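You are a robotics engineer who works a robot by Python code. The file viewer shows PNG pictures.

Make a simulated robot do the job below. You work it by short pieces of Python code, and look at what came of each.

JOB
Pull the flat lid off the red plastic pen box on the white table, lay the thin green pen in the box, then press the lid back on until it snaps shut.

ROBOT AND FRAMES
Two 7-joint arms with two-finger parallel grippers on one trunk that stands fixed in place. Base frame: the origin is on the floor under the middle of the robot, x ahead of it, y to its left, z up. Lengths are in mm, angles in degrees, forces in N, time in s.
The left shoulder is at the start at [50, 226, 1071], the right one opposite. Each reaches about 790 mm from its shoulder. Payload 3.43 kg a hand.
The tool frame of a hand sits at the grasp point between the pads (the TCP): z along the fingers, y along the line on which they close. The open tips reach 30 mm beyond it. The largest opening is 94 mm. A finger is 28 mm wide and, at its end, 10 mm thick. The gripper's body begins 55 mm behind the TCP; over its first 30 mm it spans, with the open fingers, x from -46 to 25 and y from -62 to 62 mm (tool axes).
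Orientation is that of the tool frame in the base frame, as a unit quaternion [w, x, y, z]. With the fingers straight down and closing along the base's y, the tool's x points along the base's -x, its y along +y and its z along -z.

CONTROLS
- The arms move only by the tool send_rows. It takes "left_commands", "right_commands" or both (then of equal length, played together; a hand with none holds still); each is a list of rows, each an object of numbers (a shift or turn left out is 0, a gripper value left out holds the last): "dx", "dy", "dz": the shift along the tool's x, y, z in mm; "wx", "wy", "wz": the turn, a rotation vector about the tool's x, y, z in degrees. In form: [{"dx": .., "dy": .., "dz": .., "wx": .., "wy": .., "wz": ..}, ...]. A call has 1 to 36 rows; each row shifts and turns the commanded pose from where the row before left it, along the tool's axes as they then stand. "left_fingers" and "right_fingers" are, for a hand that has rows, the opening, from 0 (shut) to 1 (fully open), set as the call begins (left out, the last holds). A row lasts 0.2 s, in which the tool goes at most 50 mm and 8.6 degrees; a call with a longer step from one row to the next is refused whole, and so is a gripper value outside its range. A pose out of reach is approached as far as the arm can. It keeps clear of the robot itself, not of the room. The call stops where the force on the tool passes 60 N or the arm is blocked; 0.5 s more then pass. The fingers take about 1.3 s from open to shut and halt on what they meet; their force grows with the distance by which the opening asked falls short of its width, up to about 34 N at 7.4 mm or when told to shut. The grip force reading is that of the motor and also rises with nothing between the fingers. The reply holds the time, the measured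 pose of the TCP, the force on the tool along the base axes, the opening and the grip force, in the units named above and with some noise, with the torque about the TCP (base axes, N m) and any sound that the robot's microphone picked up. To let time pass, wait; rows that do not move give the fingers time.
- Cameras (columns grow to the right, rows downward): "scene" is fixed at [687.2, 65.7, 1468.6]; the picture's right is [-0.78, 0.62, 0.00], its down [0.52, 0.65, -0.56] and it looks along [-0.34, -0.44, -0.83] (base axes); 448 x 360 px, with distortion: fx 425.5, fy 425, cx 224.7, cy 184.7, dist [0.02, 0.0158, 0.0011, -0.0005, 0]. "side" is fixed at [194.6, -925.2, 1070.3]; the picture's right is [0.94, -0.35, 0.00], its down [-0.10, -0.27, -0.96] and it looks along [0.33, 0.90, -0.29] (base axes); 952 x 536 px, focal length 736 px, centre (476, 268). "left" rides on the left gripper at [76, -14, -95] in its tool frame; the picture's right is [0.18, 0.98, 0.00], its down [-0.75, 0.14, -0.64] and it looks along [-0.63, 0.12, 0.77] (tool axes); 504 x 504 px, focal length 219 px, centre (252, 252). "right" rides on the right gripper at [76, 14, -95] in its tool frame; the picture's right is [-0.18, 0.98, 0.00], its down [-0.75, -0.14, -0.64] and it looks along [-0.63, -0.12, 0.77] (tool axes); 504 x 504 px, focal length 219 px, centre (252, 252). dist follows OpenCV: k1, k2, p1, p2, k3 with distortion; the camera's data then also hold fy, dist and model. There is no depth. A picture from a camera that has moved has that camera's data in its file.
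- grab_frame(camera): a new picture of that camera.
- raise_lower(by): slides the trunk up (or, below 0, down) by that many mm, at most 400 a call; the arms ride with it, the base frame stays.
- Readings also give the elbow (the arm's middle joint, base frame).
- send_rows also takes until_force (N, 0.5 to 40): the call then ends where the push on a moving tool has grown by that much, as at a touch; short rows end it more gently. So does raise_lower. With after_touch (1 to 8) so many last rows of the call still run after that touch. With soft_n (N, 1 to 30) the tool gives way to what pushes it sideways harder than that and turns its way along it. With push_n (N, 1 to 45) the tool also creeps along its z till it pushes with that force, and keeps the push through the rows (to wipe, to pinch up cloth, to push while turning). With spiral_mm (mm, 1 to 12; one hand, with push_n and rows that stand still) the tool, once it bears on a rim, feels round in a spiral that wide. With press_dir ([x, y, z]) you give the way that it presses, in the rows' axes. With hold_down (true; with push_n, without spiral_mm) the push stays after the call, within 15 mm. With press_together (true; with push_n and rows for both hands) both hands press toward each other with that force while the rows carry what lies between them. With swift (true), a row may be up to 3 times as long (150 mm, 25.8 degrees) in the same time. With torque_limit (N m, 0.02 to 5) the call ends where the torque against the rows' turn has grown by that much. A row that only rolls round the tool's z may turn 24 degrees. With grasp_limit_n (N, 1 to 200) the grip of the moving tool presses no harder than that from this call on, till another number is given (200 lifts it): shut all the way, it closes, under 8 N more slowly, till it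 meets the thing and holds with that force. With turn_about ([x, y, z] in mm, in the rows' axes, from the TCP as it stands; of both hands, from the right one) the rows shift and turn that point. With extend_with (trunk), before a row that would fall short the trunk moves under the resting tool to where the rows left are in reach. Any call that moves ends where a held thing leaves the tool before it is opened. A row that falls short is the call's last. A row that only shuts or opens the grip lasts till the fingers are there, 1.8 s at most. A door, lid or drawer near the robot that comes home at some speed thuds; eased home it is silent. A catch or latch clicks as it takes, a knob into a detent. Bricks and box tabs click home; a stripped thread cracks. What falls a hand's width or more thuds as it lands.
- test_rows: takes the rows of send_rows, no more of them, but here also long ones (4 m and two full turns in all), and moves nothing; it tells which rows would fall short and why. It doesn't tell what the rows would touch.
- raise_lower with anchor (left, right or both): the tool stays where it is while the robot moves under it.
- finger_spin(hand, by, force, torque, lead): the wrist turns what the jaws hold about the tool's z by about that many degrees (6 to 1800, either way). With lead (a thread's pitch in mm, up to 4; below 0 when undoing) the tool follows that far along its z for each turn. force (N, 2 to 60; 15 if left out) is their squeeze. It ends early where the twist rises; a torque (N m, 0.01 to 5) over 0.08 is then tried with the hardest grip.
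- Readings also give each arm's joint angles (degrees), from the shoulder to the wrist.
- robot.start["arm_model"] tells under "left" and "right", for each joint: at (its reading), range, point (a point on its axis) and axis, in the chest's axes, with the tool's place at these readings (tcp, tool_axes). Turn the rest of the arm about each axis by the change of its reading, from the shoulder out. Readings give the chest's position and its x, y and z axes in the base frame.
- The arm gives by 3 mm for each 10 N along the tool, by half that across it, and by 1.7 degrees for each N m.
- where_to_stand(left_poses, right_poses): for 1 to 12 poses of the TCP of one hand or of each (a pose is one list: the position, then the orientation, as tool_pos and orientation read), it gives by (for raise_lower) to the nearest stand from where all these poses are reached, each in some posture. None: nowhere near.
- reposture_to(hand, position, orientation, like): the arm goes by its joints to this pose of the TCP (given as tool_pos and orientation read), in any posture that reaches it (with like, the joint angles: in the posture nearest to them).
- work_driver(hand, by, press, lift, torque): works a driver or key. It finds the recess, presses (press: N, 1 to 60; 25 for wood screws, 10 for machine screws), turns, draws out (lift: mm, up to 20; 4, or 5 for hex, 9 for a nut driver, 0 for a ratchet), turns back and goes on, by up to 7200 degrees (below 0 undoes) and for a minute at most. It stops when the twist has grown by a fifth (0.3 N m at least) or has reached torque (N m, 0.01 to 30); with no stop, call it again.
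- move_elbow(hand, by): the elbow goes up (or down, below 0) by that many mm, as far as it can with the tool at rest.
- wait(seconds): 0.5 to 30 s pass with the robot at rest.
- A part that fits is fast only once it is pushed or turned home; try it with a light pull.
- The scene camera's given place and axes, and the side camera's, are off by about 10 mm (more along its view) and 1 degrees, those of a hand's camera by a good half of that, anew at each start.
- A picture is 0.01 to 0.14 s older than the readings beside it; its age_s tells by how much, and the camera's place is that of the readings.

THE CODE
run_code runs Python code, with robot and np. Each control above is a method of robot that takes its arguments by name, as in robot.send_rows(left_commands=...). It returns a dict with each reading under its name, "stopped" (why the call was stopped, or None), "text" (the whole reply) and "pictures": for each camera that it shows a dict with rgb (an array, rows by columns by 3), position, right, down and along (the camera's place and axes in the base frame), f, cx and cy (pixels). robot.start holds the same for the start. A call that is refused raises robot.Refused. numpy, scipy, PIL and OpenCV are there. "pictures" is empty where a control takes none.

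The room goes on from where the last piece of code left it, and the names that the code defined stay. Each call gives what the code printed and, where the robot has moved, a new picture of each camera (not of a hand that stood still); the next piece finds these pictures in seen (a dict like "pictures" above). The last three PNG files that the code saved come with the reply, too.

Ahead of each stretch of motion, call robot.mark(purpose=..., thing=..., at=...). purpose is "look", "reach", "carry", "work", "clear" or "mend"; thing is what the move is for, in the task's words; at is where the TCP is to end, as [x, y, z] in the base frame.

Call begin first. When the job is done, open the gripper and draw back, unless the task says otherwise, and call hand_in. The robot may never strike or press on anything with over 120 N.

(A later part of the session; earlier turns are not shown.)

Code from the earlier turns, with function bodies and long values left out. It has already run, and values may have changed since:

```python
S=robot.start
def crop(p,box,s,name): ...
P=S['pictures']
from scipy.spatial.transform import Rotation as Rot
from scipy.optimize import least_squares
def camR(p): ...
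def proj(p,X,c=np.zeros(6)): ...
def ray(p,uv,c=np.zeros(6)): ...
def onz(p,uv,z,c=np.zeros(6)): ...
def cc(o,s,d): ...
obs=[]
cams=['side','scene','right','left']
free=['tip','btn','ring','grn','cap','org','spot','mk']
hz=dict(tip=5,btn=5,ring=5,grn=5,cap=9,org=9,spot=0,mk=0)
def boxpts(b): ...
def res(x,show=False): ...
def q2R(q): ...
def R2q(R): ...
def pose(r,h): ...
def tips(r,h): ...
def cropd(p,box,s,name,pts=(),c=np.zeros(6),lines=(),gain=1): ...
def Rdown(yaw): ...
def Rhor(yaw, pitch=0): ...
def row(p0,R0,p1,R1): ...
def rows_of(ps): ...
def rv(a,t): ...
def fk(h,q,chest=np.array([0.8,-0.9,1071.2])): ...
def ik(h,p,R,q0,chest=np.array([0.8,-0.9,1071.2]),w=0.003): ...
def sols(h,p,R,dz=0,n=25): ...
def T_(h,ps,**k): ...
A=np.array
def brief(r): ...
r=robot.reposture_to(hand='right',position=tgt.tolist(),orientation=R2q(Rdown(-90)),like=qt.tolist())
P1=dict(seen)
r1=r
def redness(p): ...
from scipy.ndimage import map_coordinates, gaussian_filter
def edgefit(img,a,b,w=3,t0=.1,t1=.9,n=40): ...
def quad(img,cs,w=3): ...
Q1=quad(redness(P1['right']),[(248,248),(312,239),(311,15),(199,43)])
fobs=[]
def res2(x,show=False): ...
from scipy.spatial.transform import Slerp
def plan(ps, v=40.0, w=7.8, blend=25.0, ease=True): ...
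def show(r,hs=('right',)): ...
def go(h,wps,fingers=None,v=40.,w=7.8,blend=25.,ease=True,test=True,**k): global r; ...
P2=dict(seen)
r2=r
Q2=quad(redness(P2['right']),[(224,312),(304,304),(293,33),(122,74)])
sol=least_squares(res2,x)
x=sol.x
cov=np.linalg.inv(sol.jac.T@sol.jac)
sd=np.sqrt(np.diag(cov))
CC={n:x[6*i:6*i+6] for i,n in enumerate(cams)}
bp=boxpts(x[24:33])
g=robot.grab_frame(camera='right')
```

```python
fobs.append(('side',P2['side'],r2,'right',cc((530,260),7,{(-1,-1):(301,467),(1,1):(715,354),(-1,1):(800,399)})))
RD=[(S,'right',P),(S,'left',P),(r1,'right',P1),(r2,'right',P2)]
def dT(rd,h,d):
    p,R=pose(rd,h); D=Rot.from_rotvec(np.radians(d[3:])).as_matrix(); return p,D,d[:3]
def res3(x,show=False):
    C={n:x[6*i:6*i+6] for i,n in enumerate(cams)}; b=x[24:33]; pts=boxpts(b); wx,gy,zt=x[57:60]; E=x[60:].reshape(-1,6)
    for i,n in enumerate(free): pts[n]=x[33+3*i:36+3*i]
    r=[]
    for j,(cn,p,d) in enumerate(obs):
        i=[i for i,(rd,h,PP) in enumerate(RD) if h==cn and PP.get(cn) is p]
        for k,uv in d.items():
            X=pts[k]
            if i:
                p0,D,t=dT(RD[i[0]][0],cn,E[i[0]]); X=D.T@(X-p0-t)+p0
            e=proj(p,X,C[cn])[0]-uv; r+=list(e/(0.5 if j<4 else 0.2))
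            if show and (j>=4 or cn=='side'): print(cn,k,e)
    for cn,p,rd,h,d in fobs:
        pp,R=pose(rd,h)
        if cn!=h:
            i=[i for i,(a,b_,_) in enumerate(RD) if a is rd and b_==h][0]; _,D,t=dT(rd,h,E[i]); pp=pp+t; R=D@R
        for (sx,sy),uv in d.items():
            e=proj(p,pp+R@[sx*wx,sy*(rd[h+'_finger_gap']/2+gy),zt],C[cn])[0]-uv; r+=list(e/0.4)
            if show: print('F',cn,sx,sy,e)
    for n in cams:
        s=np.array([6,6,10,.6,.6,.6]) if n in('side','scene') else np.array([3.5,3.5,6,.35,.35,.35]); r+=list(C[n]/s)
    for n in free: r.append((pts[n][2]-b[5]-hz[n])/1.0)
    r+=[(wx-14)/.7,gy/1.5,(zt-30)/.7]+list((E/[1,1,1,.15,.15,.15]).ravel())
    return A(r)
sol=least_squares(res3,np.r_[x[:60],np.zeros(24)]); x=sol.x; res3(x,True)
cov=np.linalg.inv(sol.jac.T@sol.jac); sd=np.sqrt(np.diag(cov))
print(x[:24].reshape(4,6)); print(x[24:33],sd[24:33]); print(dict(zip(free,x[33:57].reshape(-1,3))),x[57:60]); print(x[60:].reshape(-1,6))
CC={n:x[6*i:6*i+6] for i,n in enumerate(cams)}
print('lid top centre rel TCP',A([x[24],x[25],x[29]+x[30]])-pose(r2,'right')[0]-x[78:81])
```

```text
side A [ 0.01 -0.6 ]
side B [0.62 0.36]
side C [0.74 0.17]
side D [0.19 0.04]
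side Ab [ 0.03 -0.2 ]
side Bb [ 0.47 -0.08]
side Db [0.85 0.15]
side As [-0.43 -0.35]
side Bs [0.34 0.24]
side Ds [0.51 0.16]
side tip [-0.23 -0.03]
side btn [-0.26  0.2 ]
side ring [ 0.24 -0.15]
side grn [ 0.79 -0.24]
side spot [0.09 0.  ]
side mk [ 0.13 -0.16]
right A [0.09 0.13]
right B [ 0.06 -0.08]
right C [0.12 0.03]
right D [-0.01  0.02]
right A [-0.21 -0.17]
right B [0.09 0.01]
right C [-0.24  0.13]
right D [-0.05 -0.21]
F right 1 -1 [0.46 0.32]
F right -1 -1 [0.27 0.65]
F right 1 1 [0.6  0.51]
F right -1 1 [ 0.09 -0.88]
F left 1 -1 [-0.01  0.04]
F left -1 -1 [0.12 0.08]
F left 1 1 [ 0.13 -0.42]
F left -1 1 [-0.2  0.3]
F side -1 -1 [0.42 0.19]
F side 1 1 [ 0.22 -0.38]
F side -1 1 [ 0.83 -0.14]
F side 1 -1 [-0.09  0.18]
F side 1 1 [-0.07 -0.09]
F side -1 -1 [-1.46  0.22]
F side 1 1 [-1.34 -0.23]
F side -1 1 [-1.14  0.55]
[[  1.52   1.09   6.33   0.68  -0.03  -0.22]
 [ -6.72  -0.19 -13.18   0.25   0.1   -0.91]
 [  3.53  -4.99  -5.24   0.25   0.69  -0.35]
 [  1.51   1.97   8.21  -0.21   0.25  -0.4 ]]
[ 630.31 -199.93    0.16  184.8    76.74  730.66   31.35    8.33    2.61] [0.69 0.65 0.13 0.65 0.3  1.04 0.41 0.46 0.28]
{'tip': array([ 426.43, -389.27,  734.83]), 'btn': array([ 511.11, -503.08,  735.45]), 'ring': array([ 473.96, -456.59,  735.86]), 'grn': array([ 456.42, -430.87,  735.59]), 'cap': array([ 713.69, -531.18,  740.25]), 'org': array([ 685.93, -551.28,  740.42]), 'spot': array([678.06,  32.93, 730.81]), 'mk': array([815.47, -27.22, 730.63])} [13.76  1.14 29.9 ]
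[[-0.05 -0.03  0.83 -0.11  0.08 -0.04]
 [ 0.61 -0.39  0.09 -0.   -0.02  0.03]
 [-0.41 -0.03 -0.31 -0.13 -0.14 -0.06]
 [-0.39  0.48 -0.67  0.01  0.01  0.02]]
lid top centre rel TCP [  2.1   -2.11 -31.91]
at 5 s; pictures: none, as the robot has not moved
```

```python
g=robot.grab_frame(camera='side')['pictures']['side']; print(g['age_s'],P2['side']['age_s'],P2['right']['age_s'],P1['side']['age_s'],P1['right']['age_s'])
bp=boxpts(x[24:33])
def tips(r,h):
    p,R=pose(r,h); g=r[h+'_finger_gap']/2+1.1
    return {(sx,sy,o):p+R@[sx*13.8,sy*(g+9*o),30] for sy in(-1,1) for sx in(-1,1) for o in(0,1)}
cropd(g,(530,260,690,390),7,'a.png',list(tips(r,'right').values())+list(bp.values()),CC['side'],gain=1.4)
print(r['text'])
a,B,_=fk('right',A(r['right_joint angles']),np.zeros(3)); print(A(r['chest position'])+A(r['chest axes']).T@a)
a,B,_=fk('right',A(r1['right_joint angles']),np.zeros(3)); print(A(r1['chest position'])+A(r1['chest axes']).T@a,r1['right_tool_pos'])
```

```text
0.018 0.018 0.036 0.028 0.046
time: 5.4
left_tool_pos: [403.9, -68.5, 1049.1]
left_orientation: [0.001, 0.0, 1.0, 0.0]
left_ft_force: [1.0, 0.1, -0.2]
left_ft_torque: [0.01, -0.01, 0.0]
left_finger_gap: 94.3
left_finger_force: 0.1
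left_joint angles: [104.9, 0.1, -76.9, 78.1, -77.7, 105.5, -98.6]
left_elbow: [342.5, 206.1, 1158.1]
right_tool_pos: [628.6, -198.3, 794.6]
right_orientation: [-0.001, 0.707, 0.707, -0.002]
right_ft_force: [-0.3, 0.5, -0.4]
right_ft_torque: [-0.03, -0.02, 0.02]
right_finger_gap: 93.8
right_finger_force: 0.0
right_joint angles: [81.5, 12.2, -91.1, 30.0, -91.7, 81.6, -72.0]
right_elbow: [348.5, -266.0, 1028.7]
right joints allow a turn about the tool's z of: [240.0, -100.0]
trunk travel left (down, up): [-99.0, 168.0]
chest position: [-0.7, 0.2, 1073.3]
chest axes: [[1.0, 0.0, 0.0], [0.0, 1.0, 0.0], [0.0, 0.0, 1.0]]
[ 628.98 -199.5   793.77]
[ 604.66 -209.78  875.24] [605.6, -210.3, 876.0]
at 5 s; pictures: a.png
```

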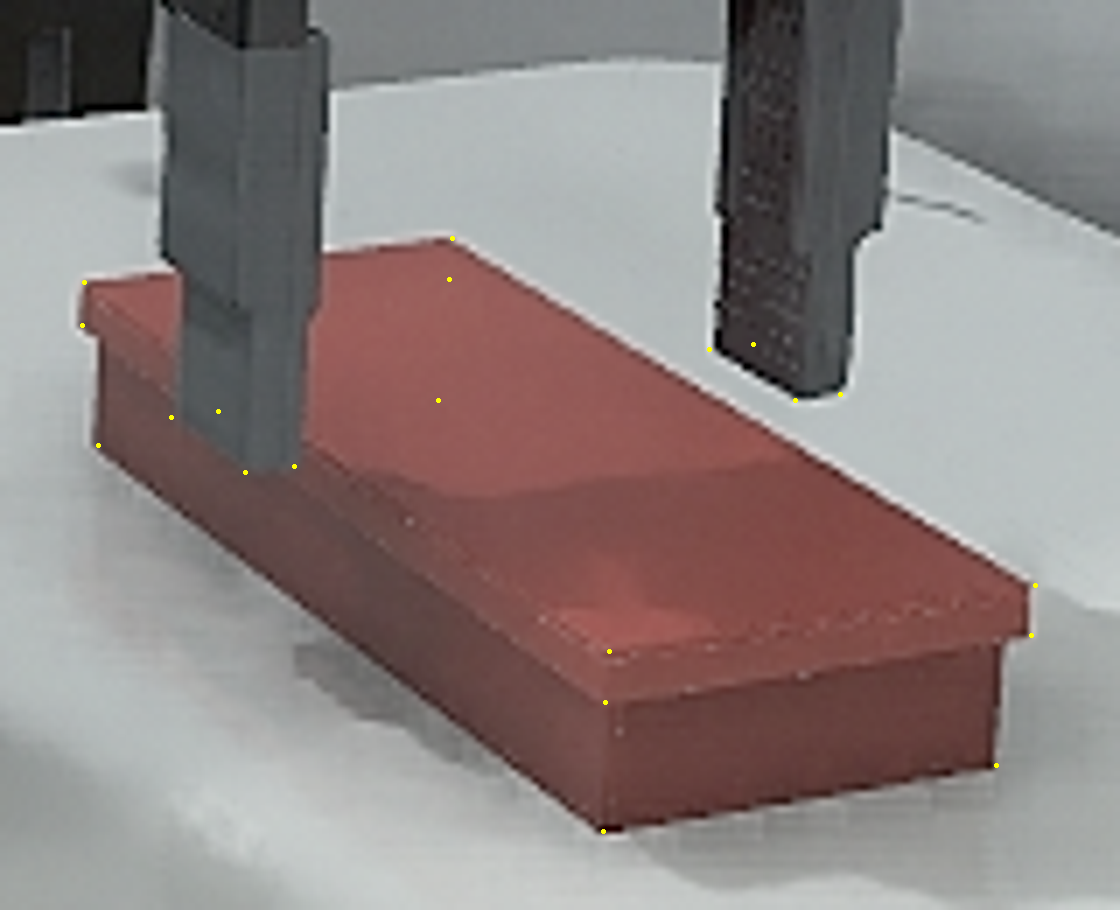

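```python
def _orth(M): U,_,Vt=np.linalg.svd(M); return U@Vt
CT={'right':(A([75.8,14.25,-95]),_orth(A([[-0.1847,0.9828,0],[-0.7533,-0.1416,-0.6423],[-0.6313,-0.1186,0.7664]]).T)),
    'left':(A([75.8,-14.25,-95]),_orth(A([[0.1847,0.9828,0],[-0.7533,0.1416,-0.6423],[-0.6313,0.1186,0.7664]]).T))}
def cpose(h,p=None):
    if p is None: p=robot.grab_frame(camera=h)['pictures'][h]
    R=camR(p)@CT[h][1].T; return p['position']-R@CT[h][0],R
def fix(rd,h,p=None):
    a,R=cpose(h,p); print(h,'reading',rd[h+'_tool_pos'],'cam',a,np.degrees(Rot.from_matrix(R@q2R(rd[h+'_orientation']).T).as_rotvec()))
    rd[h+'_tool_pos']=a; rd[h+'_orientation']=R2q(R)
for rd,h,PP in RD: fix(rd,h,PP[h])
sol=least_squares(res3,np.r_[x[:60],np.zeros(24)]); x=sol.x; res3(x,True)
cov=np.linalg.inv(sol.jac.T@sol.jac); sd=np.sqrt(np.diag(cov))
print(x[:24].reshape(4,6)); print(x[24:33],sd[24:33]); print(dict(zip(free,x[33:57].reshape(-1,3))),x[57:60]); print(x[60:].reshape(-1,6))
CC={n:x[6*i:6*i+6] for i,n in enumerate(cams)}
print('lid top centre rel TCP',A([x[24],x[25],x[29]+x[30]])-pose(r2,'right')[0]-x[78:81])
```

```text
right reading [295.0, -380.4, 1014.7] cam [ 294.87 -379.91 1015.06] [ 0.07  0.02 -0.1 ]
left reading [403.9, -68.5, 1049.1] cam [ 404.13  -68.14 1047.64] [0.06 0.1  0.01]
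right reading [605.6, -210.3, 876.0] cam [ 605.62 -209.3   874.68] [-0.03  0.04  0.05]
right reading [628.6, -198.3, 794.6] cam [ 630.53 -198.83  794.31] [-0.05 -0.11  0.07]
side A [-0.22 -0.34]
side B [0.15 0.57]
side C [0.09 0.31]
side D [-0.29  0.23]
side Ab [-0.19 -0.17]
side Bb [-0.   -0.09]
side Db [0.4  0.15]
side As [-0.65 -0.34]
side Bs [-0.1  0.2]
side Ds [0.03 0.12]
side tip [-0.24  0.02]
side btn [-0.27  0.21]
side ring [ 0.22 -0.12]
side grn [ 0.78 -0.22]
side spot [0.01 0.02]
side mk [ 0.07 -0.16]
right A [0.1  0.01]
right B [-0.05  0.02]
right C [-0.01 -0.  ]
right D [0.03 0.01]
right A [ 0.02 -0.17]
right B [0.16 0.14]
right C [-0.04  0.1 ]
right D [-0.06 -0.1 ]
F right 1 -1 [0.07 0.16]
F right -1 -1 [-0.08  0.41]
F right 1 1 [0.18 0.4 ]
F right -1 1 [-0.28 -1.06]
F left 1 -1 [-0.03  0.09]
F left -1 -1 [ 0.15 -0.02]
F left 1 1 [ 0.11 -0.35]
F left -1 1 [-0.19  0.26]
F side -1 -1 [0.16 0.2 ]
F side 1 1 [-0.25 -0.2 ]
F side -1 1 [0.36 0.05]
F side 1 -1 [-0.07  0.27]
F side 1 1 [-0.01 -0.33]
F side -1 -1 [-0.03  0.13]
F side 1 1 [-0.13 -0.56]
F side -1 1 [0.14 0.18]
[[  0.56   0.97   5.84   0.64   0.05  -0.2 ]
 [ -5.86   0.02 -13.43   0.22   0.06  -0.92]
 [  3.84  -6.78  -5.05   0.11   0.62  -0.44]
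 [  1.95   1.23   9.29  -0.23   0.23  -0.4 ]]
[ 630.43 -199.43    0.21  185.09   76.69  729.8    31.16    8.05    2.63] [0.69 0.65 0.13 0.65 0.3  1.04 0.41 0.46 0.28]
{'tip': array([ 426.53, -388.79,  733.97]), 'btn': array([ 511.33, -502.81,  734.57]), 'ring': array([ 474.09, -456.26,  735.02]), 'grn': array([ 456.56, -430.44,  734.72]), 'cap': array([ 714.12, -530.95,  739.46]), 'org': array([ 686.35, -551.07,  739.62]), 'spot': array([678.85,  33.3 , 729.85]), 'mk': array([816.55, -26.93, 729.64])} [13.74  1.19 29.85]
[[-0.05  0.29  0.22 -0.06 -0.   -0.04]
 [ 0.49 -0.24  0.31 -0.01 -0.04  0.04]
 [-0.02 -0.32  0.12 -0.07 -0.01 -0.03]
 [-0.63  0.27 -0.72 -0.01 -0.02  0.04]]
lid top centre rel TCP [  0.54  -0.87 -32.63]
at 5 s; pictures: none, as the robot has not moved
```

```python
def go(h,wps,fingers=None,v=40.,w=7.8,blend=25.,ease=True,test=True,start=None,**k):
    global r
    rows=rows_of(plan([start or cpose(h)]+wps,v,w,blend,ease))
    if test:
        t=robot.test_rows(**{h+'_commands':rows})['text']
        if 'every row' not in t: print('NOT MOVED',t); return None
    kw={h+'_commands':rows}
    if fingers is not None: kw[h+'_fingers']=fingers
    r=robot.send_rows(**kw,**k); print(len(rows),'rows'); show(r,(h,)); return r
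def mv(h,d,**k):
    s=cpose(h); return go(h,[(s[0]+A(d,float),s[1])],start=s,**k)
def grip(h,f,n=1,**k):
    global r
    r=robot.send_rows(**{h+'_commands':[{}]*n,h+'_fingers':f},**k); show(r,(h,)); return r
mv('right',[0.4,-0.8,-10.1],v=6)
grip('right',0)
print(cpose('right'))
```

```text
2 rows
t 6.1 stopped None {"right joints allow a turn about the tool's z of": [240.0, -100.0]}
  right [630.3, -199.3, 783.5] [-0.001, 0.707, 0.707, 0.0] F [-0.5, 0.5, 0.5] T [0.02, 0.02, -0.04] gap 93.8 0.1 [80.6, 11.1, -91.2, 27.7, -91.7, 80.6, -73.2]
t 7.3 stopped None {"right joints allow a turn about the tool's z of": [240.0, -100.0]}
  right [630.2, -199.1, 783.3] [0.0, 0.707, 0.707, -0.001] F [0.0, 0.1, 0.2] T [-0.01, 0.0, -0.01] gap 76.2 33.8 [80.5, 11.2, -91.2, 27.8, -91.7, 80.5, -73.1]
(array([ 631.38, -200.04,  784.71]), array([[-0.,  1., -0.],
       [ 1.,  0., -0.],
       [-0., -0., -1.]]))
at 7 s; pictures: scene, right, side
```

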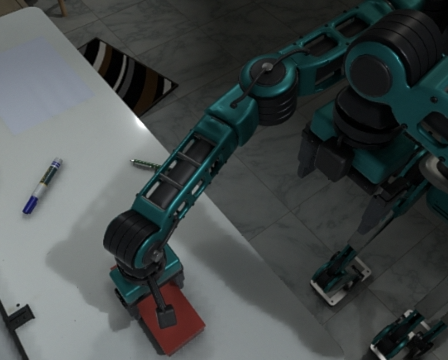

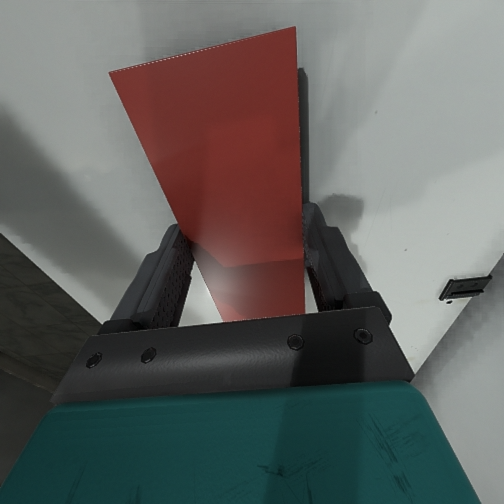

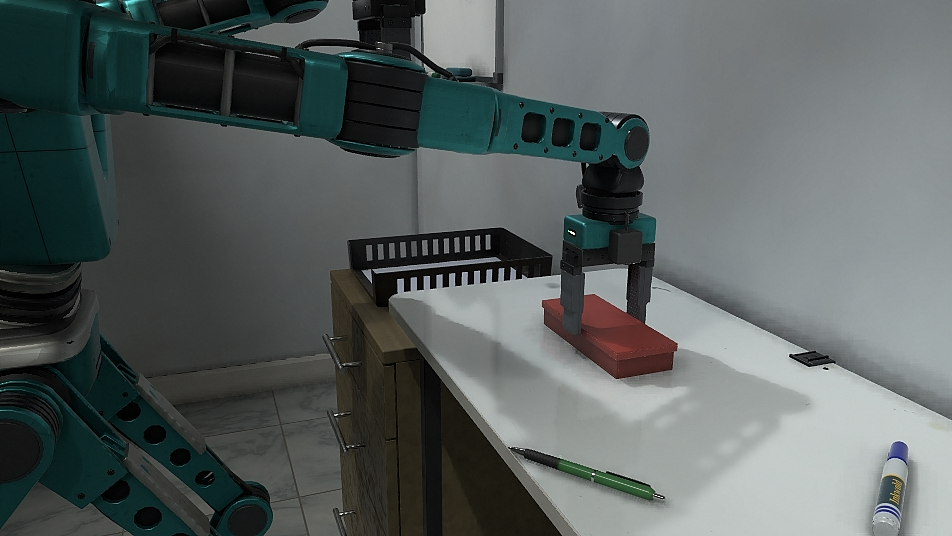

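```python
P3=dict(seen)
def toolcam(h,p):
    q=dict(p); q['position']=CT[h][0]; q['right'],q['down'],q['along']=CT[h][1].T; return q
LW,LL=76.7,185.1
def edgepts(img,a,b,w=3,ts=np.linspace(.1,.9,30)):
    a=A(a,float);b=A(b,float);d=(b-a)/np.linalg.norm(b-a);nn=A([-d[1],d[0]]);pts=[]; s=np.linspace(-w,w,int(w*8)+1)
    for t in ts:
        c=a+(b-a)*t; q=c+s[:,None]*nn
        v=map_coordinates(img,[q[:,1]-.5,q[:,0]-.5],order=1); g=np.abs(np.gradient(v)); g=np.clip(g-0.4*g.max(),0,None)
        pts.append(c+nn*(g*s).sum()/max(g.sum(),1e-9))
    return A(pts)
def lid_in_tool(p,y0=(0,0,22.5,0,0,0),name=None):
    tc=toolcam('right',p); img=redness(p); y=A(y0,float)
    segs=[([LL/2,-LW/2,0],[LL/2,LW/2,0]),([LL/2,-LW/2,0],[16,-LW/2,0]),([LL/2,LW/2,0],[-LL/2+25,LW/2,0]),([14,-LW/2,0],[-14,-LW/2,0])]
    W=lambda y,X: y[:3]+Rot.from_rotvec(np.radians(y[3:])).apply(X)
    for w in(6,3,2.5):
        E=[edgepts(img,*proj(tc,W(y,A(s)),CC['right']),w) for s in segs]
        def f(y):
            o=[]
            for s,e in zip(segs,E):
                a,b=proj(tc,W(y,A(s)),CC['right']); d=(b-a)/np.linalg.norm(b-a); o+=list((e-a)@[-d[1],d[0]])
            return np.r_[o,y[3]*2,y[4]*.3]
        s_=least_squares(f,y,loss='soft_l1',f_scale=.3); y=s_.x
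    if name: cropd(tc,(90,10,350,330),3,name,c=CC['right'],lines=[W(y,A(s)) for s in segs])
    return y,np.median(np.abs(s_.fun))
print(lid_in_tool(P3['right']))
robot.mark(purpose='work',thing='flat lid of the red pen box',at=[631,-200,804])
mv('right',[0,0,20],v=5,until_force=25)
print(lid_in_tool(robot.grab_frame(camera='right')['pictures']['right']))
cropd(robot.grab_frame(camera='side')['pictures']['side'],(530,260,690,390),7,'a.png',gain=1.4)
```

```text
(array([ 0.02,  0.11, 22.37, -0.02,  0.16, -0.15]), np.float64(0.09836124170639052))
6 rows
t 9.0 stopped None {"right joints allow a turn about the tool's z of": [240.0, -100.0]}
  right [630.6, -198.7, 804.5] [-0.001, 0.707, 0.707, 0.0] F [0.7, -0.6, -0.8] T [0.0, -0.03, -0.01] gap 76.2 33.6 [82.5, 12.7, -91.0, 30.9, -91.5, 82.5, -71.6]
(array([ 0.01,  0.08, 22.44, -0.02,  0.13, -0.16]), np.float64(0.09705903267777555))
at 9 s; pictures: scene, right, side, a.png
```

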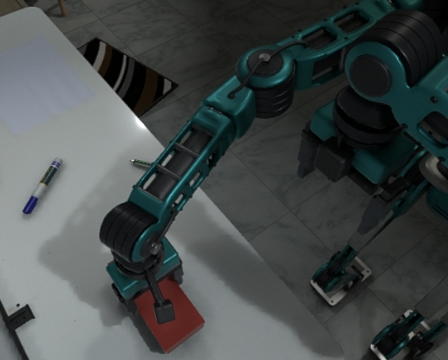

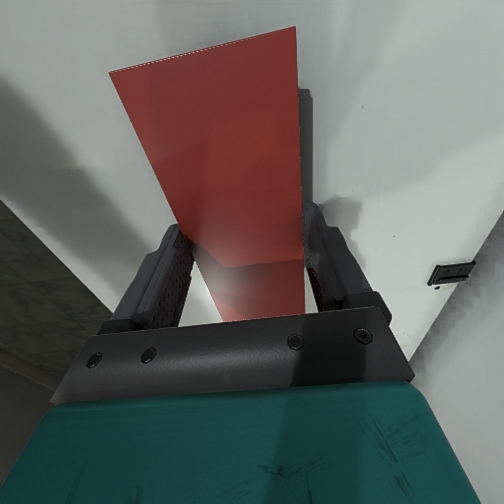

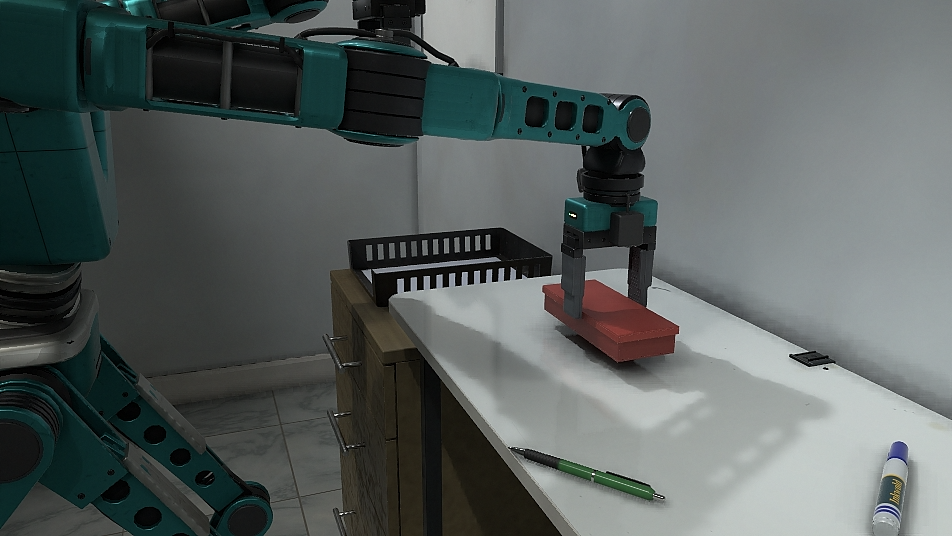

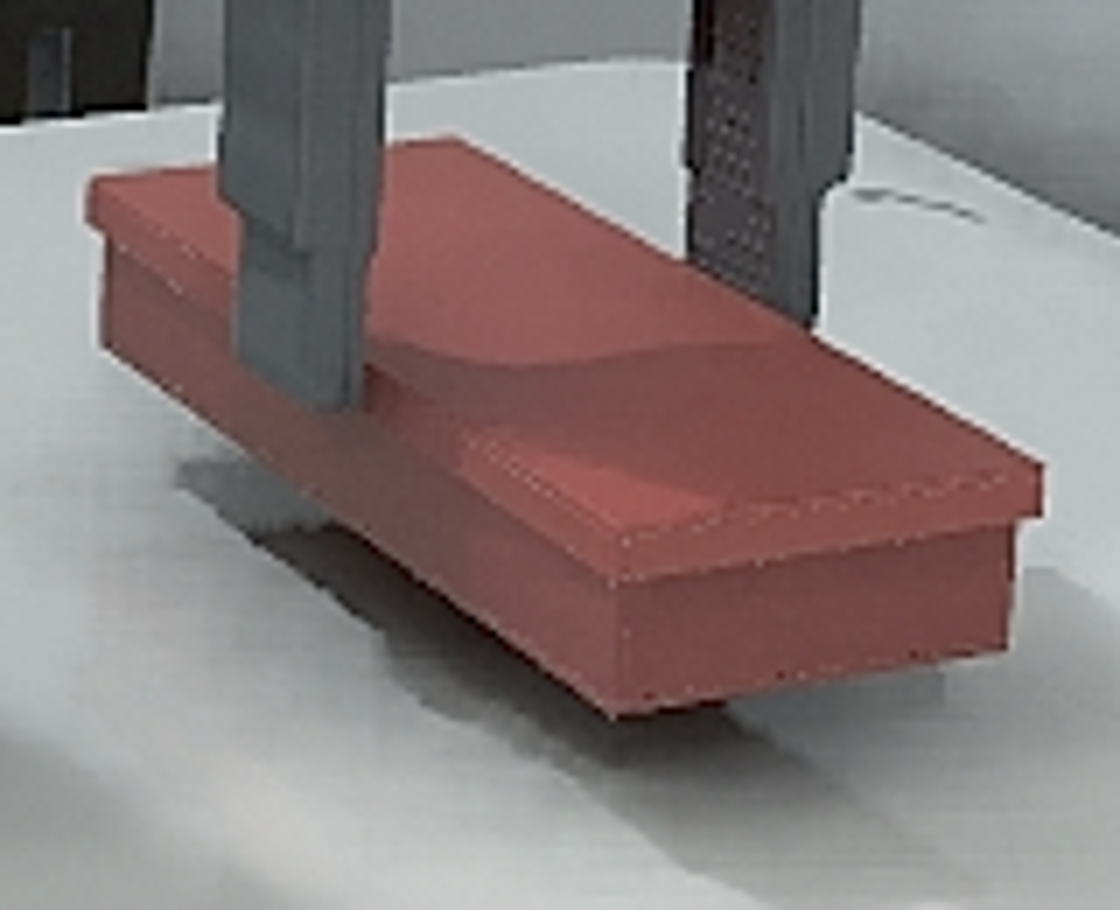

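```python
gray=lambda p:p['rgb'].astype(float).mean(2)
for e in edgepts(gray(P['scene']),(150,131),(330,338),4,np.linspace(0,1,8)): print('scene',onz(P['scene'],e,730,CC['scene']))
for e in edgepts(gray(P1['right']),(0,50),(135,252),4,np.linspace(.05,.95,8)): print('right',onz(P1['right'],e,730,CC['right']))
pl=cpose('left'); pr=cpose('right')
for y in(-140,-110,-80):
  for yaw in(-8,-12,-15):
    d=Rhor(yaw)[:,2]; c=A([452,y,735.5]); g=c-70*d
    print(y,yaw,g,T_('left',[pl,(A([385,g[1]+20,880.]),Rhor(yaw,40)),(g+[-8,0,25],Rhor(yaw)),(g,Rhor(yaw))])[:150],'|',T_('right',[pr,(A([452,y,815.]),Rdown(yaw))])[:100])
```

```text
scene [ 429.52 -551.03  730.  ]
scene [ 429.6  -443.93  730.  ]
scene [ 429.08 -346.56  730.  ]
scene [ 428.69 -257.6   730.  ]
scene [ 428.53 -176.09  730.  ]
scene [ 428.55 -101.23  730.  ]
scene [430.37 -32.3  730.  ]
scene [427.76  31.16 730.  ]
right [430.43 -85.99 730.  ]
right [ 430.35 -103.18  730.  ]
right [ 430.25 -122.6   730.  ]
right [ 430.03 -144.73  730.  ]
right [ 430.3  -170.02  730.  ]
right [ 430.52 -199.36  730.  ]
right [ 430.05 -234.08  730.  ]
right [ 430.6 -275.   730. ]
-140 -8 [ 382.68 -130.26  735.5 ] left hand would fall short: row 2, 3 (row 2: joint 2, 5 at its end (1 is at the shoulder); short by 39.0 mm and 13.0 degrees; another posture of the a | every row is in reach
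-140 -12 [ 383.53 -125.45  735.5 ] every row is in reach | every row is in reach
-140 -15 [ 384.39 -121.88  735.5 ] every row is in reach | every row is in reach
-110 -8 [ 382.68 -100.26  735.5 ] every row is in reach | right hand would fall short: row 1 (row 1: the arm would meet the other arm; short by 12.0 mm and 5.
-110 -12 [383.53 -95.45 735.5 ] every row is in reach | right hand would fall short: row 1 (row 1: the arm would meet the other arm; short by 11.0 mm and 4.
-110 -15 [384.39 -91.88 735.5 ] every row is in reach | right hand would fall short: row 1 (row 1: the arm would meet the other arm; short by 11.0 mm and 4.
-80 -8 [382.68 -70.26 735.5 ] every row is in reach | right hand would fall short: row 1 (row 1: the arm would meet the other arm; short by 14.0 mm and 5.
-80 -12 [383.53 -65.45 735.5 ] every row is in reach | right hand would fall short: row 1 (row 1: the arm would meet the other arm; short by 11.0 mm and 4.
-80 -15 [384.39 -61.88 735.5 ] every row is in reach | right hand would fall short: row 1 (row 1: the arm would meet the other arm; short by 8.0 mm and 3.0
at 9 s; pictures: scene, side
```

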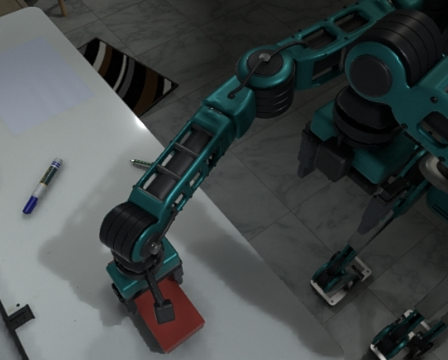

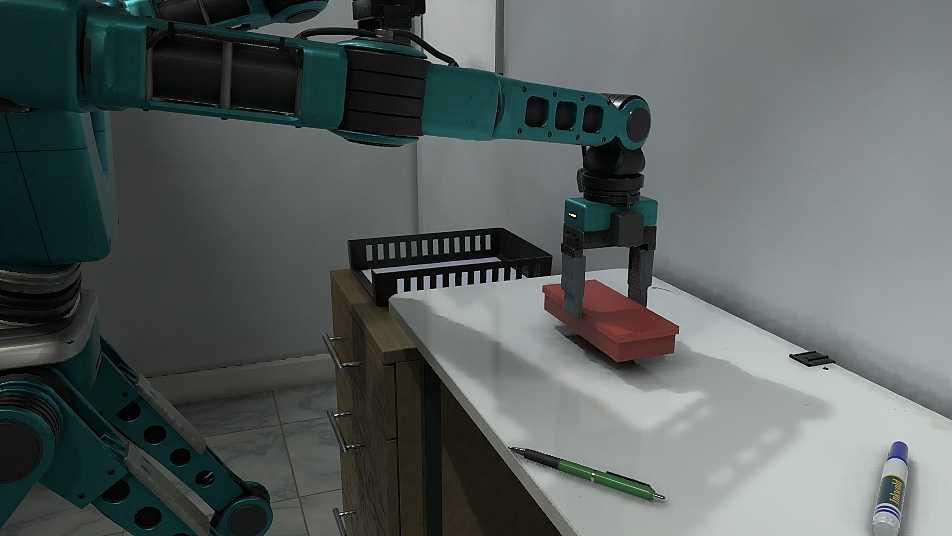

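```python
YAW=-12; dax=Rhor(YAW)[:,2]; BC=A([452,-120,0.]); gL=BC-70*dax+[0,0,735.5]
Lr=rows_of(plan([pl,(A([385,gL[1]+20,880.]),Rhor(YAW,40)),(gL+[-8,0,25],Rhor(YAW)),(gL,Rhor(YAW))],v=36,w=7.8))
Rr=rows_of(plan([pr,(A([600,-186,822.]),Rdown(-76)),(BC+[0,0,818],Rdown(YAW))],v=36,w=7.5))
Rr=[{}]*5+Rr; n=max(len(Lr),len(Rr)); print(len(Lr),len(Rr)); Lr+=[{}]*(n-len(Lr)); Rr=[{}]*(n-len(Rr))+Rr
t=robot.test_rows(left_commands=Lr,right_commands=Rr)['text']; print(t)
if 'every row' in t:
    robot.mark(purpose='carry',thing='red pen box, to the left hand at the table edge',at=[452,-120,784])
    r=robot.send_rows(left_commands=Lr,right_commands=Rr); show(r,('left','right'))
```

```text
29 17
every row is in reach
t 16.7 stopped None {"left joints allow a turn about the tool's z of": [130.0, -250.0], "right joints allow a turn about the tool's z of": [270.0, -70.0]}
  left [367.4, -108.0, 739.6] [0.059, 0.696, -0.064, 0.713] F [-31.2, 5.5, 13.9] T [0.5, -0.8, 1.48] gap 94.3 0.1 [66.2, -23.3, -145.8, 84.1, -4.4, -111.0, -42.4]
  right [458.4, -123.4, 825.9] [0.022, 0.123, 0.992, 0.006] F [13.6, -6.0, 15.9] T [-0.11, -0.68, -0.91] gap 77.3 34.0 [85.9, 34.5, -95.3, 99.2, -96.6, 81.7, -100.5]
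at 17 s; pictures: scene, right, left, side
```

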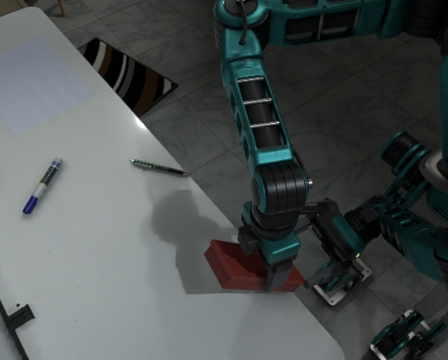

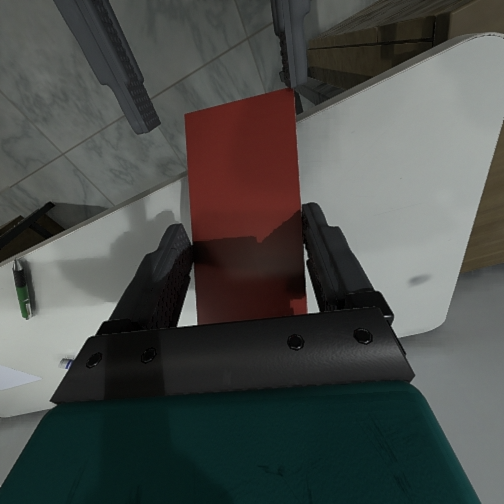

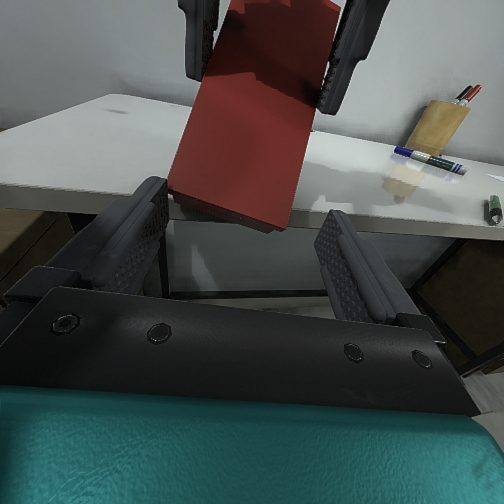

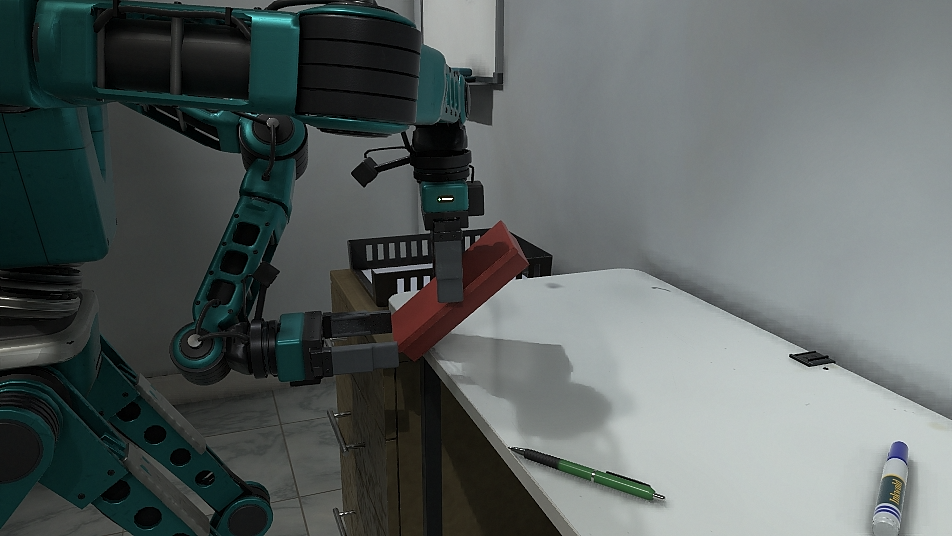

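```python
P4=dict(seen); print(r['text'])
cropd(P4['side'],(320,205,545,385),5,'a.png',list(tips(r,'right').values())+list(tips(r,'left').values()),CC['side'],gain=1.5)
cropd(P4['left'],(130,0,400,260),4,'b.png',gain=1.6)
cropd(P4['scene'],(190,205,370,325),6,'c.png',gain=1.6)
```

```text
time: 16.7
left_tool_pos: [367.4, -108.0, 739.6]
left_orientation: [0.059, 0.696, -0.064, 0.713]
left_ft_force: [-31.2, 5.5, 13.9]
left_ft_torque: [0.5, -0.8, 1.48]
left_finger_gap: 94.3
left_finger_force: 0.1
left_joint angles: [66.2, -23.3, -145.8, 84.1, -4.4, -111.0, -42.4]
left_elbow: [294.4, 95.6, 947.3]
right_tool_pos: [458.4, -123.4, 825.9]
right_orientation: [0.022, 0.123, 0.992, 0.006]
right_ft_force: [13.6, -6.0, 15.9]
right_ft_torque: [-0.11, -0.68, -0.91]
right_finger_gap: 77.3
right_finger_force: 34.0
right_joint angles: [85.9, 34.5, -95.3, 99.2, -96.6, 81.7, -100.5]
right_elbow: [310.2, -382.7, 1051.0]
left joints allow a turn about the tool's z of: [130.0, -250.0]
right joints allow a turn about the tool's z of: [270.0, -70.0]
trunk travel left (down, up): [-99.0, 168.0]
chest position: [-2.5, -0.7, 1072.4]
chest axes: [[1.0, 0.0, 0.0033], [0.0, 1.0, -0.0003], [-0.0033, 0.0003, 1.0]]
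at 17 s; pictures: a.png, b.png, c.png
```

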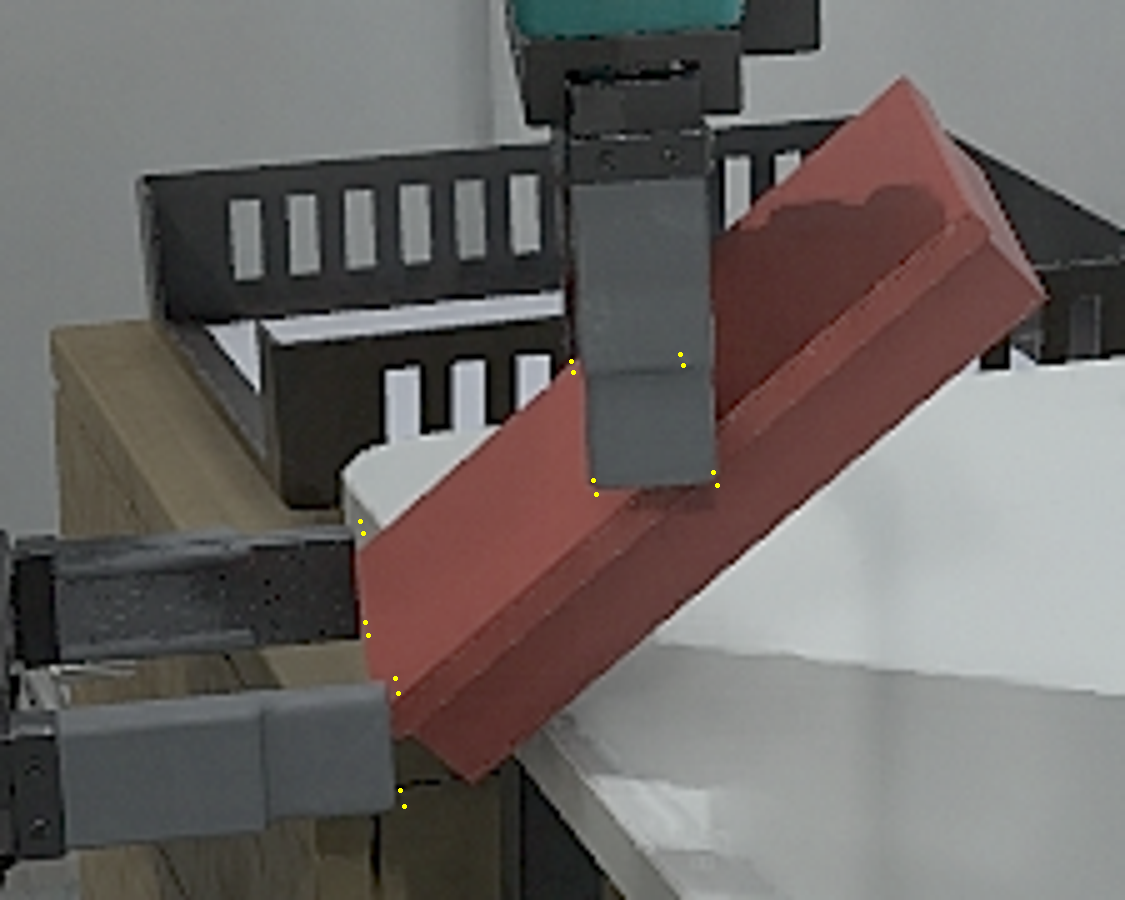

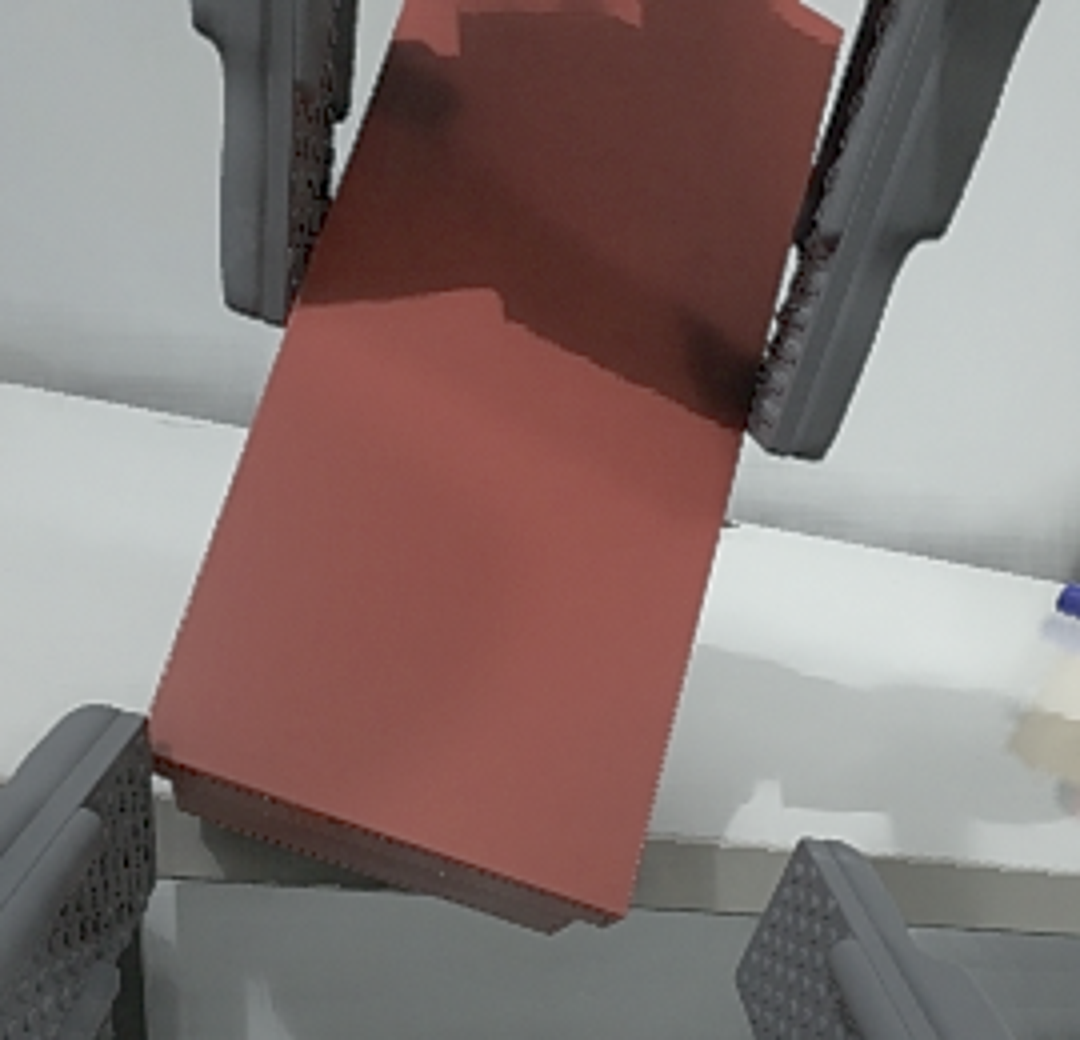

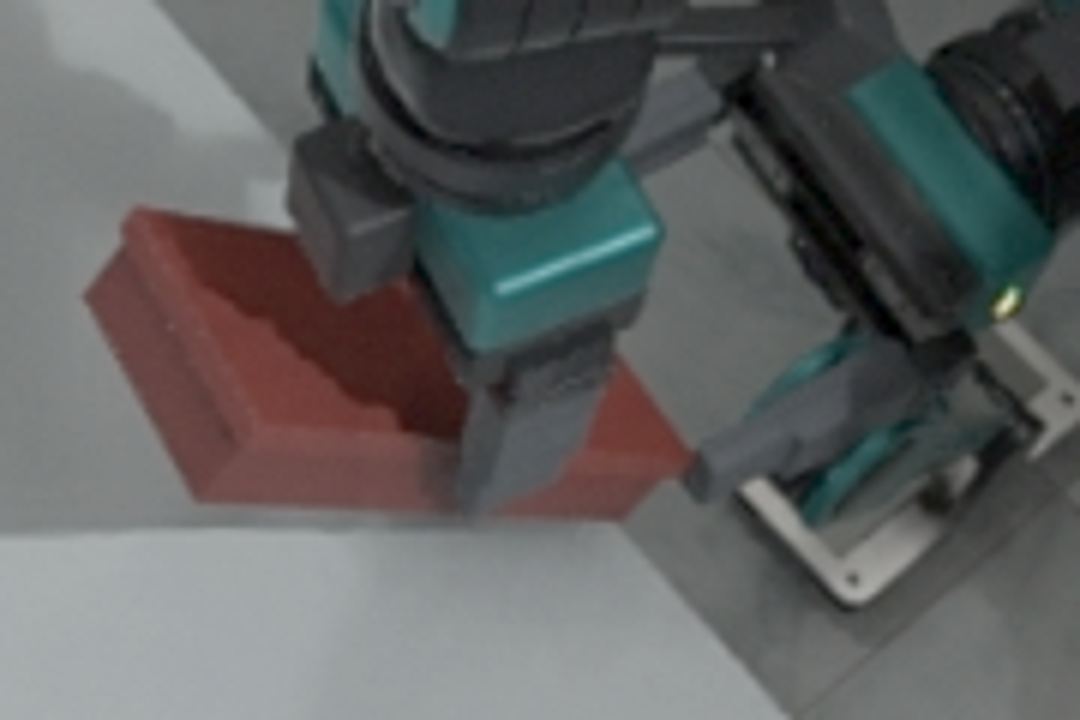

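```python
HB=31.1; OV=2.6; SK=8.05
def top(a,b): return A([a*LL/2,b*LW/2,0])
def skb(a,b): return A([a*LL/2,b*LW/2,-SK])
def bot(a,b): return A([a*(LL/2-OV),b*(LW/2-OV),-HB])
def u_(o,s,p): return (o[0]+p[0]/s,o[1]+p[1]/s)
O=[('side',X,u_((320,205),5,p)) for X,p in [(top(1,-1),(970,210)),(top(1,1),(903,74)),(top(-1,1),(356,551)),(bot(1,-1),(1047,295)),(bot(-1,-1),(473,782)),(skb(1,-1),(990,231))]]
O+=[('left',X,u_((130,0),4,p)) for X,p in [(top(-1,-1),(626,916)),(top(1,-1),(843,34)),(bot(-1,-1),(551,936)),(bot(-1,1),(175,808))]]
O+=[('right',top(-1,-1),(184.5,114)),('right',top(-1,1),(293,88))]
O+=[('scene',X,u_((190,205),6,p)) for X,p in [(top(1,-1),(135,206)),(top(1,1),(258,428)),(bot(1,-1),(83,296)),(bot(1,1),(195,500)),(bot(-1,1),(620,521))]]
def BW(y,X): return y[:3]+Rot.from_euler('ZYX',y[3:6],degrees=True).apply(X)
s_=least_squares(lambda y:np.concatenate([proj(P4[c],BW(y,X),CC[c])[0]-uv for c,X,uv in O]),[458,-123,800,-20,-43,0]); yb=s_.x; print(yb,s_.fun)
for a in(-1,1):
    for b in(-1,1): print(a,b,'top',BW(yb,top(a,b)),'bot',BW(yb,bot(a,b)))
Rb=Rot.from_euler('ZYX',yb[3:6],degrees=True).as_matrix()
for h in('right','left'):
    pp,R=cpose(h,P4[h]); print(h,pp)
    for sy in(-1,1):
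        for sx in(-1,1):
            X=pp+R@[sx*14,sy*r[h+'_finger_gap']/2,30]; print('  ',sx,sy,X,'in box',Rb.T@(X-yb[:3]))
pp,R=cpose('right',P4['right']); print('tool axes in box',Rb.T@R); print('COM',BW(yb,A([0,0,-15])))
```

```text
[ 461.08 -124.14  804.63  -21.11  -42.01   14.5 ] [ 0.5  -0.97  1.16 -0.62  0.36 -0.74 -0.09 -0.16  0.16 -1.24  0.96 -0.62  0.02  1.18  1.08  0.88  0.33  0.02  1.37  0.45  0.35  0.08  0.84 -0.7   0.27  0.52
  1.2   0.02  0.36  0.18  0.62  0.51 -0.06  0.75]
-1 -1 top [ 389.55 -136.33  735.55] bot [ 413.45 -134.51  715.4 ]
-1 1 top [404.3  -62.42 749.82] bot [427.21 -65.62 728.7 ]
1 -1 top [ 517.85 -185.86  859.43] bot [ 538.15 -182.66  835.8 ]
1 1 top [ 532.6  -111.96  873.7 ] bot [ 551.91 -113.76  849.11]
right [ 458.3  -122.79  827.48]
   -1 -1 [ 463.87 -163.52  797.49] in box [  7.7  -38.73  -7.07]
   1 -1 [ 436.73 -156.74  796.3 ] in box [-13.72 -37.64  10.93]
   -1 1 [482.57 -88.53 798.73] in box [  1.42  37.35 -19.18]
   1 1 [455.43 -81.74 797.54] in box [-20.    38.45  -1.18]
left [ 367.2  -106.33  739.73]
   -1 -1 [405.25 -65.02 726.92] in box [-106.53   31.77  -17.13]
   1 -1 [404.57 -65.2  754.91] in box [-88.22  36.68   3.47]
   -1 1 [ 388.9  -157.88  725.92] in box [-93.67 -61.04  -6.47]
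   1 1 [ 388.22 -158.06  753.91] in box [-75.36 -56.13  14.13]
tool axes in box [[-0.77 -0.08 -0.64]
 [ 0.04  0.98 -0.17]
 [ 0.64 -0.16 -0.75]]
COM [ 471.5  -124.14  793.83]
at 17 s; pictures: none, as the robot has not moved
```

```python
Rr_=Rdown(YAW); d=Rr_.T@A([6,-3,8.])/4
robot.mark(purpose='mend',thing='red pen box, pinched by the left fingertip',at=(gL-21*dax).round().tolist())
r=robot.send_rows(left_commands=[dict(dz=-4.2)]*5,right_commands=[dict(dx=d[0],dy=d[1],dz=d[2])]*4+[{}]); show(r,('left','right'))
```

```text
t 18.2 stopped None {"left joints allow a turn about the tool's z of": [130.0, -250.0], "right joints allow a turn about the tool's z of": [280.0, -60.0]}
  left [363.2, -103.3, 735.9] [0.076, 0.703, -0.074, 0.703] F [-0.3, -0.3, 0.3] T [0.02, 0.0, -0.01] gap 94.3 0.1 [63.3, -17.2, -140.8, 87.5, -14.4, -109.7, -48.1]
  right [458.2, -123.3, 824.6] [0.001, 0.101, 0.995, 0.004] F [-0.2, 0.4, -0.3] T [-0.05, 0.0, 0.01] gap 77.3 33.8 [86.0, 33.9, -95.1, 97.6, -94.3, 82.7, -104.2]
at 18 s; pictures: scene, left, side
```

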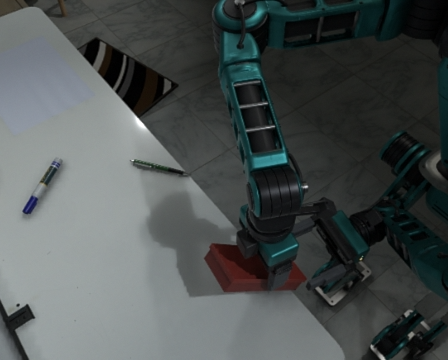

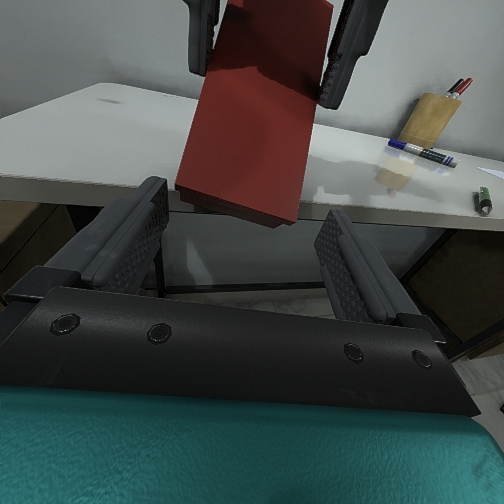

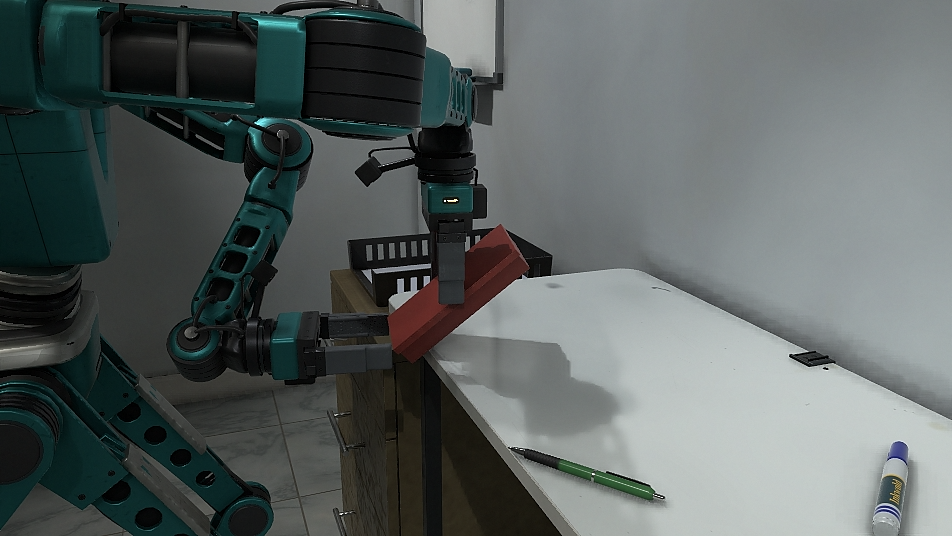

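```python
def grab(*cs): return {c:robot.grab_frame(camera=c)['pictures'][c] for c in (cs or cams)}
P5=grab()
def efit(PP,segs,y0,ws=(6,3,2),W=None,prior=None,img=redness):
    # segs: list of (cam,X0,X1,t0,t1)
    W=W or BW; y=A(y0,float); I={c:img(PP[c]) for c in set(s[0] for s in segs)}
    for w in ws:
        E=[]
        for c,X0,X1,t0,t1 in segs:
            a,b=proj(PP[c],W(y,A([X0+(X1-X0)*t0,X0+(X1-X0)*t1])),CC[c]); E.append(edgepts(I[c],a,b,w,np.linspace(0,1,15)))
        def f(y):
            o=[]
            for (c,X0,X1,_,_),e in zip(segs,E):
                a,b=proj(PP[c],W(y,A([X0,X1])),CC[c]); d=(b-a)/np.linalg.norm(b-a); o+=list((e-a)@[-d[1],d[0]])
            return np.r_[o,prior(y) if prior else []]
        s_=least_squares(f,y,loss='soft_l1',f_scale=.5); y=s_.x
    return y,np.median(s_.fun[:15*len(segs)].reshape(-1,15),1)
def wire(y):
    cs=[(-1,-1),(1,-1),(1,1),(-1,1)]; L=[]
    for f in(top,bot):
        L+=[(BW(y,f(*cs[i])),BW(y,f(*cs[i-1]))) for i in range(4)]
    return L
segs=[('side',bot(-1,-1),bot(1,-1),.05,.95),('side',top(-1,1),top(1,1),.05,.35),('side',top(-1,1),top(1,1),.72,.95),('side',top(-1,1),top(-1,-1),.1,.7),
('left',top(-1,-1),top(1,-1),.03,.3),('left',top(-1,1),top(1,1),.05,.35),('left',bot(-1,-1),bot(-1,1),.1,.9),
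('right',top(-1,-1),top(1,-1),.03,.35),('right',top(-1,1),top(1,1),.05,.35),('right',top(-1,-1),top(-1,1),.1,.9),
('scene',bot(1,-1),bot(1,1),.1,.9),('scene',bot(-1,1),bot(1,1),.5,.95)]
yb5,e=efit(P5,segs,yb+[0,0,-2,2,2,0],(9,5,3,2)); print(yb5,e)
cropd(P5['side'],(320,205,545,385),4,'a.png',c=CC['side'],lines=wire(yb5),gain=1.5)
cropd(P5['left'],(130,0,400,260),3,'b.png',c=CC['left'],lines=wire(yb5),gain=1.6)
pr=cpose('right',P5['right']); pl=cpose('left',P5['left']); print(pr[0],pl[0])
Rb=Rot.from_euler('ZYX',yb5[3:6],degrees=True).as_matrix()
tb=(Rb.T@(pr[0]-yb5[:3]),Rb.T@pr[1]); print(tb)
def handfor(y):
    R=Rot.from_euler('ZYX',y[3:6],degrees=True).as_matrix(); return A(y[:3])+R@tb[0],R@tb[1]
def boxfor(p,R):
    Rb=R@tb[1].T; return np.r_[p-Rb@tb[0],Rot.from_matrix(Rb).as_euler('ZYX',degrees=True)]
w1=yb5+[14,-4,14,4,6,-4]
wps=[handfor(w1),handfor(A([456,-121,795,YAW,0,0])),handfor(A([452,-120,768,YAW,0,0]))]
print(T_('right',[pr]+wps))
```

```text
[ 459.95 -123.73  801.71  -17.93  -39.6    13.77] [ 0.7   1.18 -0.16  0.16 -0.34  0.13  0.79  0.13 -0.26 -0.43  0.12  0.3 ]
[ 457.64 -122.52  824.88] [ 362.9  -101.73  736.86]
(array([12.79,  5.06, 18.83]), array([[-0.77, -0.08, -0.64],
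       [ 0.04,  0.98, -0.18],
       [ 0.64, -0.16, -0.75]]))
every row is in reach
at 18 s; pictures: scene, side, a.png, b.png
```

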